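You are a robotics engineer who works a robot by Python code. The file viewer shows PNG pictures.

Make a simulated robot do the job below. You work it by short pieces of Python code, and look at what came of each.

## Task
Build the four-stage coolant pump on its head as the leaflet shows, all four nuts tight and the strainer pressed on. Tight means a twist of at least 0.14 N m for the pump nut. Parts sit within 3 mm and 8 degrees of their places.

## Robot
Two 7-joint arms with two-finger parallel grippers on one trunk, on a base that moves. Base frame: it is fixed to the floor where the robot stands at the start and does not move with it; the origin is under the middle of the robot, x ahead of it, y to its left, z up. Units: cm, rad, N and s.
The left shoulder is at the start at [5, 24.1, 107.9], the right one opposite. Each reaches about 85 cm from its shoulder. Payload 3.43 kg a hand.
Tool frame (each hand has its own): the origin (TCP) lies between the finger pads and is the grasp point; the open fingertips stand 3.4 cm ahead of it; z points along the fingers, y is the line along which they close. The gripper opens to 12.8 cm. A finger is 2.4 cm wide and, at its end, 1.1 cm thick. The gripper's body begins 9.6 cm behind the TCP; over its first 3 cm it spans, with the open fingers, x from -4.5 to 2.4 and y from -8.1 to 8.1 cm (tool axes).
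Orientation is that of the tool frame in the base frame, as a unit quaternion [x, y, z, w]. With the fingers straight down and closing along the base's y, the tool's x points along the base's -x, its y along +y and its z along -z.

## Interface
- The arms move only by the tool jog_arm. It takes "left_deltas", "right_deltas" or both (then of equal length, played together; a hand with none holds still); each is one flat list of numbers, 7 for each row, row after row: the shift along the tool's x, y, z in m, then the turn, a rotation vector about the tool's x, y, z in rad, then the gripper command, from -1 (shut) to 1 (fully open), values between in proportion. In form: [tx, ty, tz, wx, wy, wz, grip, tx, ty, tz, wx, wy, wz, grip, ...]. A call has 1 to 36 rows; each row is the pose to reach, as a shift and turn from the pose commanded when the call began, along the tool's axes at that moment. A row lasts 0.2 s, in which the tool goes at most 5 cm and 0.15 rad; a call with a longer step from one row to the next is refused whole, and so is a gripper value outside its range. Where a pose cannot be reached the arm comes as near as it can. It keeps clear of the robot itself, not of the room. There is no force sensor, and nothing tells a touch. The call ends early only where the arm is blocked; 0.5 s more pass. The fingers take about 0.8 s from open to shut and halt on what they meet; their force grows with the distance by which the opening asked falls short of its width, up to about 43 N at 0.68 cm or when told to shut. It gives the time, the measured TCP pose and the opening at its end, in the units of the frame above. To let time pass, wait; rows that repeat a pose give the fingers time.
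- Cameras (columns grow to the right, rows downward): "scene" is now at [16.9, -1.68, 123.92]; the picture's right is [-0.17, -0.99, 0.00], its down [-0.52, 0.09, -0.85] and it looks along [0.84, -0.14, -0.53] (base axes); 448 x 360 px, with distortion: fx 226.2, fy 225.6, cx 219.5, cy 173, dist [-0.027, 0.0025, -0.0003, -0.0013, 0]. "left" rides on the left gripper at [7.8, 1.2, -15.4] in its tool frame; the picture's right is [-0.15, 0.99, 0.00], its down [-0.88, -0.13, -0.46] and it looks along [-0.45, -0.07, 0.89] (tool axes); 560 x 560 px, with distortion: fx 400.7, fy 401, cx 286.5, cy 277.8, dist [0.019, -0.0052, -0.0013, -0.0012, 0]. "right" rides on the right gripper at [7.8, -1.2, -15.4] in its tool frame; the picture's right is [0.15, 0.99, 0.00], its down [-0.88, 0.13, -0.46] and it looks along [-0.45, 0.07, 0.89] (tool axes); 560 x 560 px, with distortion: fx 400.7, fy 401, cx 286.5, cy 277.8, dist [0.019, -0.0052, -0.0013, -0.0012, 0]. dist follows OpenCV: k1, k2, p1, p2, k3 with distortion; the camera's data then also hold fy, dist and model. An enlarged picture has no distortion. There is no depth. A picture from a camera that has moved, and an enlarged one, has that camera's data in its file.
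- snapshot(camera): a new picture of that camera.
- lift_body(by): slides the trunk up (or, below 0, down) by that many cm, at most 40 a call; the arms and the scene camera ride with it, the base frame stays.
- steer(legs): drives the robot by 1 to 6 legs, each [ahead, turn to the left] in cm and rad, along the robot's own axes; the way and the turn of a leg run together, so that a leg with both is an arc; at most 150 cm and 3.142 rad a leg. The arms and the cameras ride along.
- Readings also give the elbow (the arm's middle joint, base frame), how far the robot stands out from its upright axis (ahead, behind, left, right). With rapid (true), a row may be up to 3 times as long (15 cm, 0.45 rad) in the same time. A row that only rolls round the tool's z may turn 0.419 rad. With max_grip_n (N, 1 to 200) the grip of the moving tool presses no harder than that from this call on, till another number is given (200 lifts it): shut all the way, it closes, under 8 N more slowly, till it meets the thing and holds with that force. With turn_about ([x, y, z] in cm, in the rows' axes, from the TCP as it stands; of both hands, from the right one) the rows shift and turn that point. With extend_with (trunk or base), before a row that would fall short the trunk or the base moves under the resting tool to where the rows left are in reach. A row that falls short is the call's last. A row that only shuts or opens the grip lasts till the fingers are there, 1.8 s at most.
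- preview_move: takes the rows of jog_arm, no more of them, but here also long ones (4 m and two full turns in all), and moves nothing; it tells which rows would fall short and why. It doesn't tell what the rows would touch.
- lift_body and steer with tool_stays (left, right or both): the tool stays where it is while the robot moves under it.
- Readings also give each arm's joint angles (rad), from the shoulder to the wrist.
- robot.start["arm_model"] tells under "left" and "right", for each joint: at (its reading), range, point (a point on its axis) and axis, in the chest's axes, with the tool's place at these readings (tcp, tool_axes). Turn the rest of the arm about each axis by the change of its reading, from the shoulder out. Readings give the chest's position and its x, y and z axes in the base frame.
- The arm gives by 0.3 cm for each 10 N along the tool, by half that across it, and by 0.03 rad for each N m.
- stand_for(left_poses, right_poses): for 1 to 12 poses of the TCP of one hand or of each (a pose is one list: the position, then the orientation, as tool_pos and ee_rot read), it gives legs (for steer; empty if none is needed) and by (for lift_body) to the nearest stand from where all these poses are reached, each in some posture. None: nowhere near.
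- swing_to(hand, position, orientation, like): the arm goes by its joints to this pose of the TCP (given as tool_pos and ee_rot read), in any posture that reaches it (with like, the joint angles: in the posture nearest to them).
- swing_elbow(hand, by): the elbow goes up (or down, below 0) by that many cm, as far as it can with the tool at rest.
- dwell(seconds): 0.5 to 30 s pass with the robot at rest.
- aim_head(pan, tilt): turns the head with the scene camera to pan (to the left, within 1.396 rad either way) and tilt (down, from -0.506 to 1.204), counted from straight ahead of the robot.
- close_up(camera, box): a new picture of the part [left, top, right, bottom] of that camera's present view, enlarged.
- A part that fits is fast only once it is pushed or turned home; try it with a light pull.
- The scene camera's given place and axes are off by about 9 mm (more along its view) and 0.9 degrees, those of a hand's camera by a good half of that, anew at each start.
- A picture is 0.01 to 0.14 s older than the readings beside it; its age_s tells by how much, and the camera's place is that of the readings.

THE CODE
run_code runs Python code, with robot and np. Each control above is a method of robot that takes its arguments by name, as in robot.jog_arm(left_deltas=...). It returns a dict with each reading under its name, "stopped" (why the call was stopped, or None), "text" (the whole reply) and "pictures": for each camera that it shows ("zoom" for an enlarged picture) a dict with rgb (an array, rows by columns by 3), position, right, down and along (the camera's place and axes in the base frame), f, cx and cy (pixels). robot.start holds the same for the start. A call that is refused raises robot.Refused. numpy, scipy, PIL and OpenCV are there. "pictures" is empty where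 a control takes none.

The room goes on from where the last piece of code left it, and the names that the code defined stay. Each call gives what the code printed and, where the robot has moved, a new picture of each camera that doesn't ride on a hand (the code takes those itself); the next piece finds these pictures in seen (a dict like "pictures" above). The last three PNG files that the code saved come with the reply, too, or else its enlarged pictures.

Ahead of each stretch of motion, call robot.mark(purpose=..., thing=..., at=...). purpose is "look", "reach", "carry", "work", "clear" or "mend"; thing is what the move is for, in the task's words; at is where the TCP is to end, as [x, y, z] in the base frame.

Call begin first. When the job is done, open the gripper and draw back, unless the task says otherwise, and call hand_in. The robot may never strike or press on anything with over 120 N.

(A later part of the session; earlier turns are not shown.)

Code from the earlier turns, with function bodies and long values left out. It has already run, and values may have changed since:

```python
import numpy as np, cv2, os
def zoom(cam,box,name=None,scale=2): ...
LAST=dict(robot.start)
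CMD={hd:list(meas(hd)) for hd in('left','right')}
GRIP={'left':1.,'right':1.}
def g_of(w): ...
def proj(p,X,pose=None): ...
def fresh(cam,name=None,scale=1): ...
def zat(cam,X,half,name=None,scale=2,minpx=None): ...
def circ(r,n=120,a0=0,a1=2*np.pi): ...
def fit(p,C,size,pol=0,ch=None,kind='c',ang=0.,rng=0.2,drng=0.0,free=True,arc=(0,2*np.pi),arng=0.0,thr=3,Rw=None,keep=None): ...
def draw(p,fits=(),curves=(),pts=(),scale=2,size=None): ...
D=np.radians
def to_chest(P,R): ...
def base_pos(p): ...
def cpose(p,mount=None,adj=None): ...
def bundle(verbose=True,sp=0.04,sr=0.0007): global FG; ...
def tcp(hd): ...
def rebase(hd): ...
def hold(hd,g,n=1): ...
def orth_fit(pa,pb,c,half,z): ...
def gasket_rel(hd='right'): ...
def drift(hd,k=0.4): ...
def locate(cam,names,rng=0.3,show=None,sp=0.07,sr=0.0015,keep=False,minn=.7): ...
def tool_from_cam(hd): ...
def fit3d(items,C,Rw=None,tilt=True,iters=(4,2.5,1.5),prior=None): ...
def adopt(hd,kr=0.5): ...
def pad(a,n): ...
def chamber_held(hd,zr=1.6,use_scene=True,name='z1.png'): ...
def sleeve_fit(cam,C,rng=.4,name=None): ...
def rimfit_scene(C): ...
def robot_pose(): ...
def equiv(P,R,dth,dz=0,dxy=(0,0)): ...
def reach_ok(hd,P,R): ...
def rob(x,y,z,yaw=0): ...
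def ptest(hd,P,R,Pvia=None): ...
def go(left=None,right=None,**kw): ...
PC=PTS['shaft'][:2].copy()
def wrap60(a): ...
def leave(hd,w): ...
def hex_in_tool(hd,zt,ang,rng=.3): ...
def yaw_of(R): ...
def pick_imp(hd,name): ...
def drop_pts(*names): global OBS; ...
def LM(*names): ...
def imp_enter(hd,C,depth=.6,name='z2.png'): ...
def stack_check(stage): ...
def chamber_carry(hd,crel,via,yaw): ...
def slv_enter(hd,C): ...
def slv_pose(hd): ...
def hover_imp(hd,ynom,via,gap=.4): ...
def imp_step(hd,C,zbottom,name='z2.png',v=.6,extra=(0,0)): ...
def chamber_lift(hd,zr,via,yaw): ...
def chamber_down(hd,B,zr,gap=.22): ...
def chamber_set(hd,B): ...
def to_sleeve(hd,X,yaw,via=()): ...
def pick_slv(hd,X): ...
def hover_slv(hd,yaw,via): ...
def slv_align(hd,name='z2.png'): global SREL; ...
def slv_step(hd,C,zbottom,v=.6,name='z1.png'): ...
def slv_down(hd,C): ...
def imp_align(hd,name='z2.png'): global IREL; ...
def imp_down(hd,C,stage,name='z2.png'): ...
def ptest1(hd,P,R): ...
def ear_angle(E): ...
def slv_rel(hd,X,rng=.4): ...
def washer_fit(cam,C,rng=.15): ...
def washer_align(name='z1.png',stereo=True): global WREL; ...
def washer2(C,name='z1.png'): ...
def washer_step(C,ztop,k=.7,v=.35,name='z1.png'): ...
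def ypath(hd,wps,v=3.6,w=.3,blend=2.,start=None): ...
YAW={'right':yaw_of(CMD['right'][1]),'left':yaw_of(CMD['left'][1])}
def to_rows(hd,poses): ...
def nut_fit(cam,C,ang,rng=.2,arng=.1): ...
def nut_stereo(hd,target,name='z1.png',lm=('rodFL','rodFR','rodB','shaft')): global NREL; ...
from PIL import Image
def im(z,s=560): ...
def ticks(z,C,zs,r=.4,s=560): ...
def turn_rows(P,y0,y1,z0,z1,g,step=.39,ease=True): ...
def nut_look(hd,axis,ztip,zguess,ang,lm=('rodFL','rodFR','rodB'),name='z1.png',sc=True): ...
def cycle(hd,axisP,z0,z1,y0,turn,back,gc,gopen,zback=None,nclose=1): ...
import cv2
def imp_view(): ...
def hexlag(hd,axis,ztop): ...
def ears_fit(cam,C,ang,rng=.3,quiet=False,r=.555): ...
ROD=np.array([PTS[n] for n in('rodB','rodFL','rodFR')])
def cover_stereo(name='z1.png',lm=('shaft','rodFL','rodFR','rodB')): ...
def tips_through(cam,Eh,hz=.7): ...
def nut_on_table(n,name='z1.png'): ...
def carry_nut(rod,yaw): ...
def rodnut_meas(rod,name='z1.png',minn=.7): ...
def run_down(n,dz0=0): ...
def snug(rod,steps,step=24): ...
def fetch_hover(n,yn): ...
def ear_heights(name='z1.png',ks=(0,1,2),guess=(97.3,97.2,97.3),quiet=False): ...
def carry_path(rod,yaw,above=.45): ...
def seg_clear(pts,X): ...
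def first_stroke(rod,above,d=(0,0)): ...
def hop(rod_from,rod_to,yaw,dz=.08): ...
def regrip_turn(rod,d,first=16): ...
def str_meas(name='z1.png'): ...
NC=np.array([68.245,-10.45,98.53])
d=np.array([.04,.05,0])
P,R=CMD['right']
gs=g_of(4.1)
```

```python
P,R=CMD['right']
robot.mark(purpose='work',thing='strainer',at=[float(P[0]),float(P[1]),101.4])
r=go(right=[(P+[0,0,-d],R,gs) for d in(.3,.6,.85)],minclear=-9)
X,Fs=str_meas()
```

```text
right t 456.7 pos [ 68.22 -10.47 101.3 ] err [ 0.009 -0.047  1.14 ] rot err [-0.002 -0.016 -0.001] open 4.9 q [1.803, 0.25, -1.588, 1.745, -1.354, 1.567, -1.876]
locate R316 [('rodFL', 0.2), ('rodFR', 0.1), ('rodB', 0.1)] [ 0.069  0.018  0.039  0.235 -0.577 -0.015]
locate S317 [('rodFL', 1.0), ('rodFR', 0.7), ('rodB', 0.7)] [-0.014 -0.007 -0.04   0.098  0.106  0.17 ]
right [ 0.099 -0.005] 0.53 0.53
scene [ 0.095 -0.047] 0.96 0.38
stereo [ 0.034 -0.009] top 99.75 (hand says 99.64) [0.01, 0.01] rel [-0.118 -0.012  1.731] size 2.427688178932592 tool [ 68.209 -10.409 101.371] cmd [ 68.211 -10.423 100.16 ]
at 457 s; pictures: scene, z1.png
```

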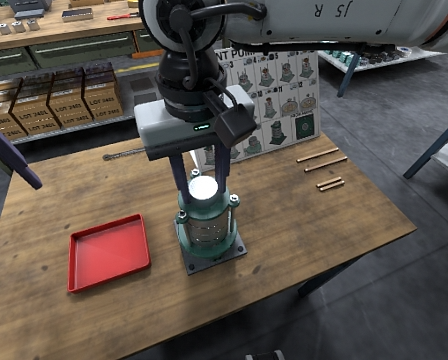

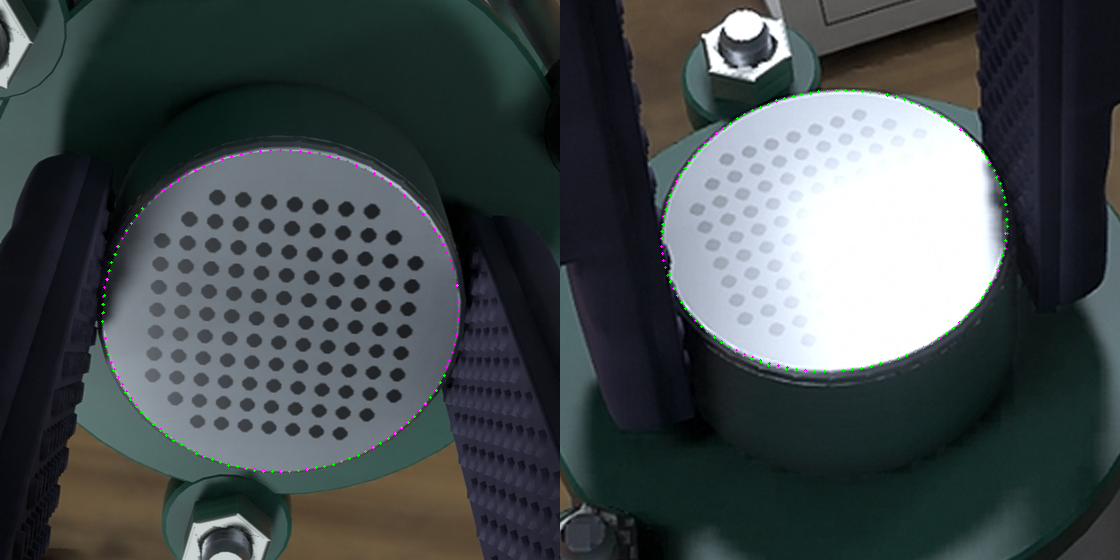

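```python
P,R=CMD['right']
robot.mark(purpose='work',thing='strainer',at=[float(P[0]),float(P[1]),101.5])
r=go(right=[(np.r_[P[:2],z_],R,gs) for z_ in(100.8,101.35,101.6,101.72)],minclear=-9)
X,Fs=str_meas()
```

```text
right t 457.8 pos [ 68.24 -10.47 101.29] err [ 0.029 -0.047 -0.43 ] rot err [-0.003 -0.008 -0.001] open 4.91 q [1.826, 0.25, -1.602, 1.745, -1.332, 1.557, -1.88]
locate R318 [('rodFL', 0.2), ('rodFR', 0.1), ('rodB', 0.3)] [ 0.021  0.006  0.021 -0.029 -0.489  0.25 ]
locate S319 [('rodFR', 0.4), ('rodB', 0.3)] [-0.032  0.01   0.004  0.175  0.256  0.012]
right [0.076 0.024] 0.57 0.38
scene [ 0.122 -0.047] 0.94 0.41
stereo [-0.039  0.027] top 99.86 (hand says 99.62) [0.0, 0.0] rel [-0.082  0.015  1.73 ] size 2.4286525603169355 tool [ 68.227 -10.419 101.349] cmd [ 68.211 -10.423 101.72 ]
at 458 s; pictures: scene, z1.png
```

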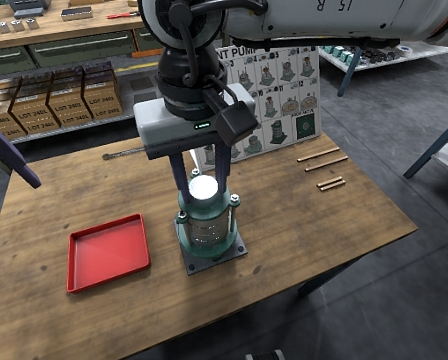

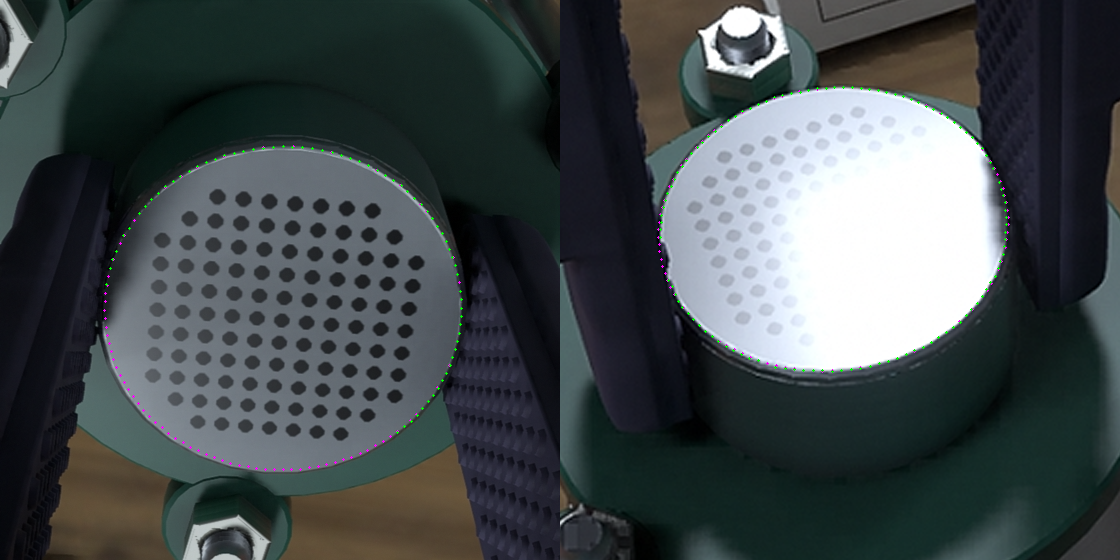

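```python
P,R=CMD['right']; p0=np.r_[P[:2],101.45]; g=g_of(5.8); hv=np.array([64,-31,109.])
pr,yr=ypath('right',[(p0+[0,0,3.6],None,g),(hv,D(-20),g_of(7.5))],v=3.0,w=.12,blend=1.2,start=(p0,R,g))
for p,_,_ in pr:
    if .2<np.linalg.norm(p[:2]-p0[:2]): assert p[2]>103.6,p
robot.mark(purpose='clear',thing='strainer',at=[float(x) for x in hv])
r=go(right=[(p0,R,gs),(p0,R,g)]+pr,minclear=-9); YAW['right']=yr
fresh('scene'); fresh('right','a.png'); fresh('left','b.png')
locate('scene',LM('rodFL','rodFR','rodB'))
z=zat('scene',np.r_[PC,92],9.5,name='z1.png',scale=2)
C=np.r_[NC[:2],99.73]; zs=zat('scene',C-[0,0,1.2],4); F=fit(zs,C,2.41,pol=-1,rng=.3,free=False); print(F['C'][:2]-NC[:2],F['n'])
```

```text
right t 461.0 pos [ 63.94 -30.9  109.  ] err [-0.06  0.1   0.  ] rot err [-0.002  0.002  0.001] open 7.48 q [1.932, 0.761, -1.548, 1.747, -1.258, 1.792, -2.213]
locate S320 [('rodFR', 0.3), ('rodB', 0.3)] [-0.027  0.013  0.005  0.224  0.156  0.008]
[0.014 0.005] 1.0
at 461 s; pictures: scene, a.png, b.png, z1.png
```

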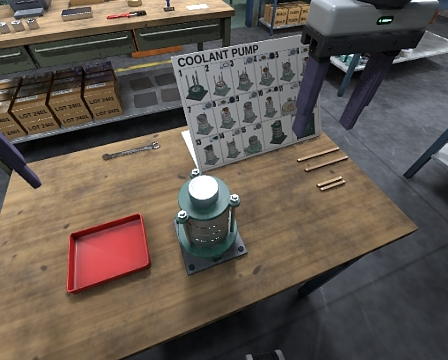

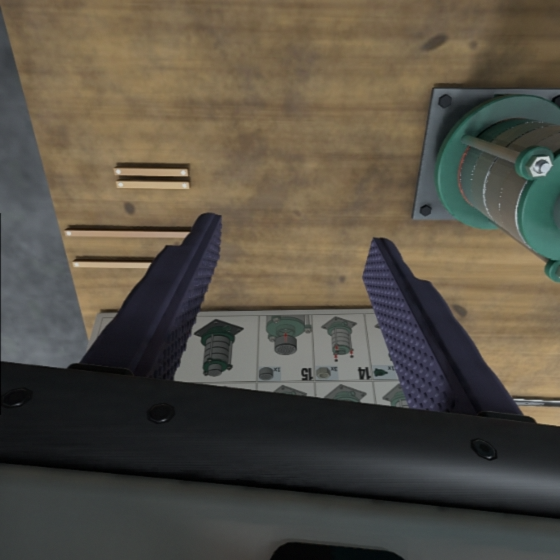

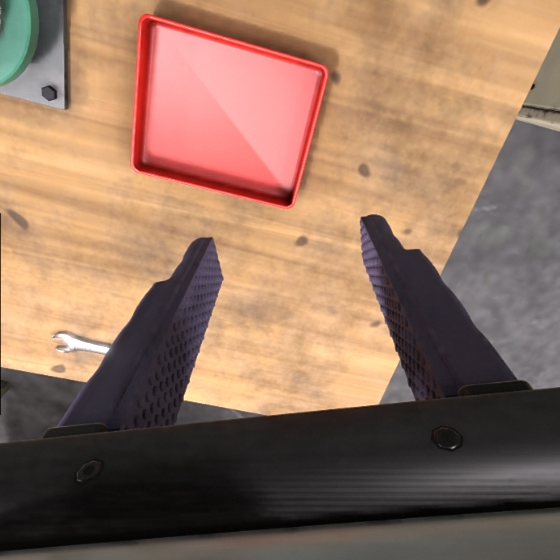

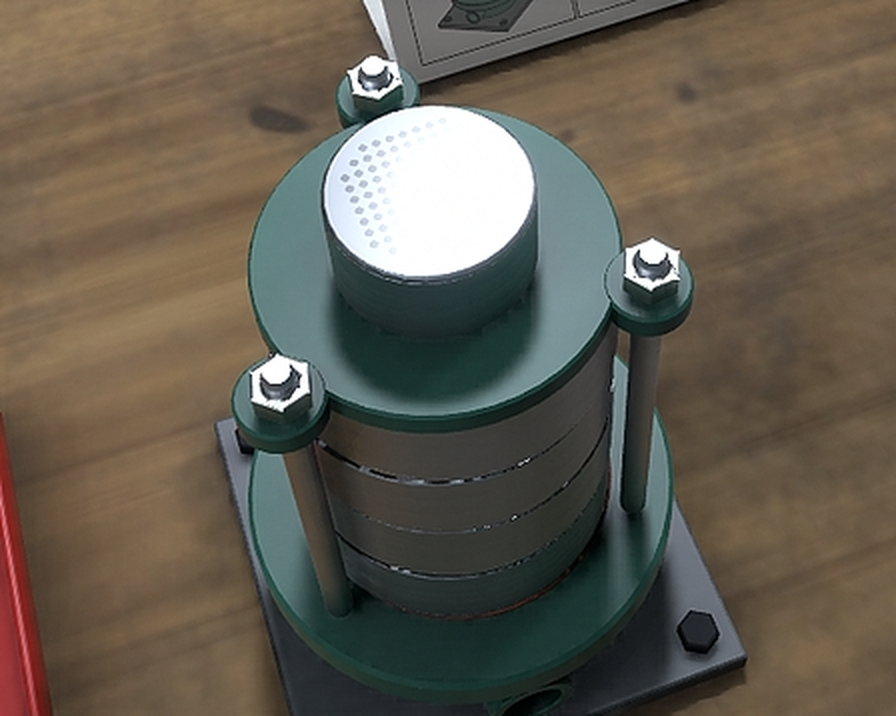

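```python
zl=zoom('scene',[185,30,325,175],'z2.png',2)
for k,n in enumerate(('rodB','rodFL','rodFR')):
    zz=zat('scene',np.r_[ROD[k][:2],97.8],1.4); Fn=fit(zz,np.r_[ROD[k][:2],97.8],1.25,kind='h',pol=-1,rng=.15,ang=0,arng=.55,thr=1.5); print(n,Fn['C'][:2]-ROD[k][:2],round(np.degrees(wrap60(Fn['ang']))%60,1),Fn['n'])
z=zat('scene',np.r_[PC,90.5],7); o,_=cpose(z); a0=np.arctan2(*(o-np.r_[PC,0])[1::-1]); I=draw(z,[],scale=2).copy()
for zz_ in(85.2,88.0,90.8,93.6):
    X,N=circ(4.5,40,a0-1.1,a0+1.1)
    for u,v in proj(z,X+np.r_[PC,zz_])*2+.5: cv2.circle(I,(int(round(u)),int(round(v))),1,(255,0,255),-1)
Image.fromarray(I).save('z1.png')
print(LAST['left_opening'],LAST['right_opening'])
```

```text
rodB [ 0.032 -0.034] 11.1 0.73
rodFL [-0.008 -0.008] 7.2 0.83
rodFR [ 0.005 -0.028] 53.6 0.83
7.05 7.48
at 461 s; pictures: z2.png, z1.png
```

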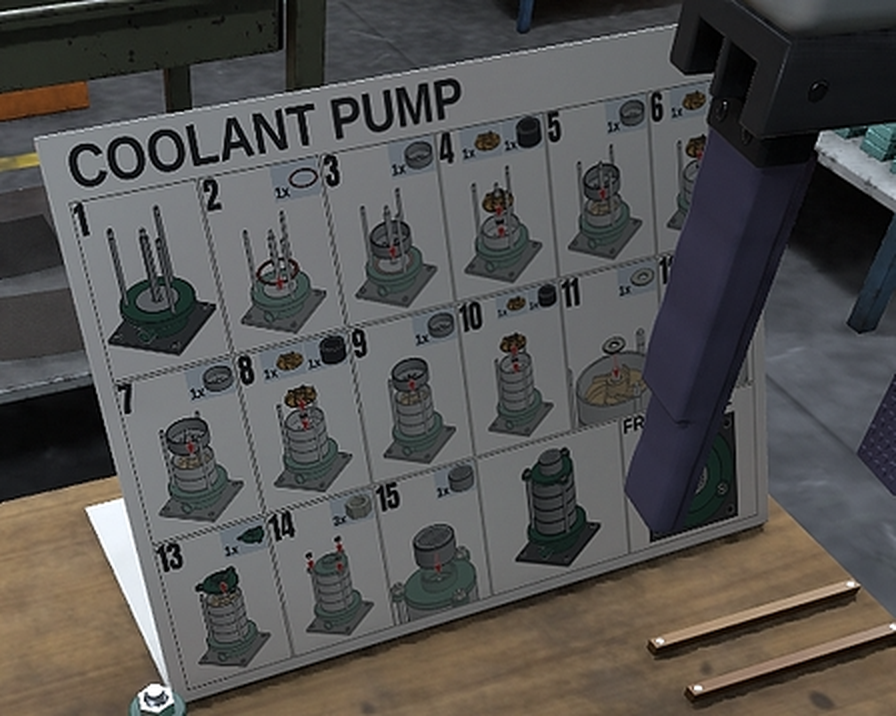

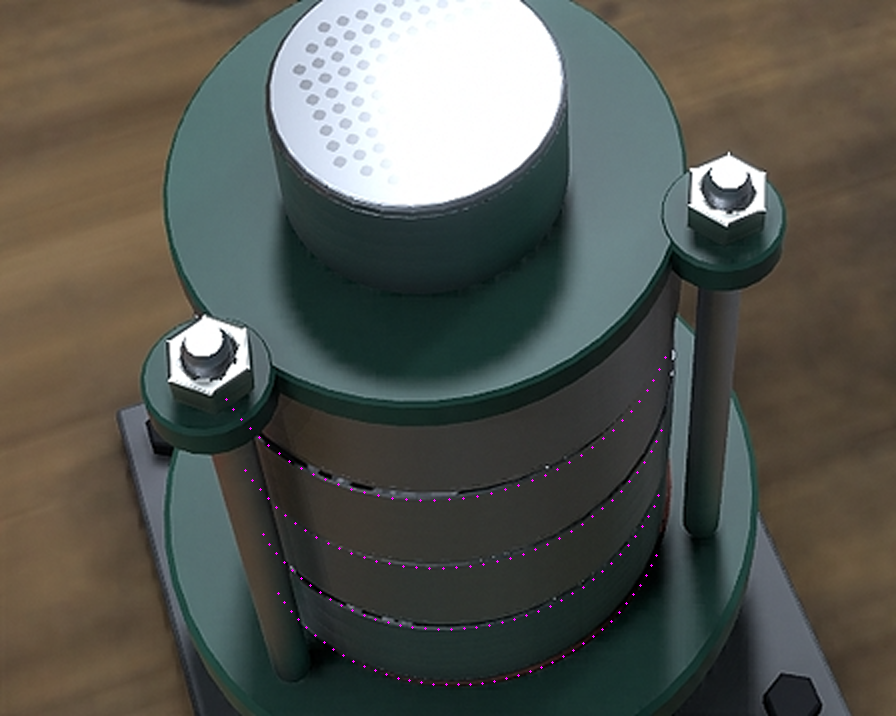

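Request:
hand_in()

```text
Handed in.
```

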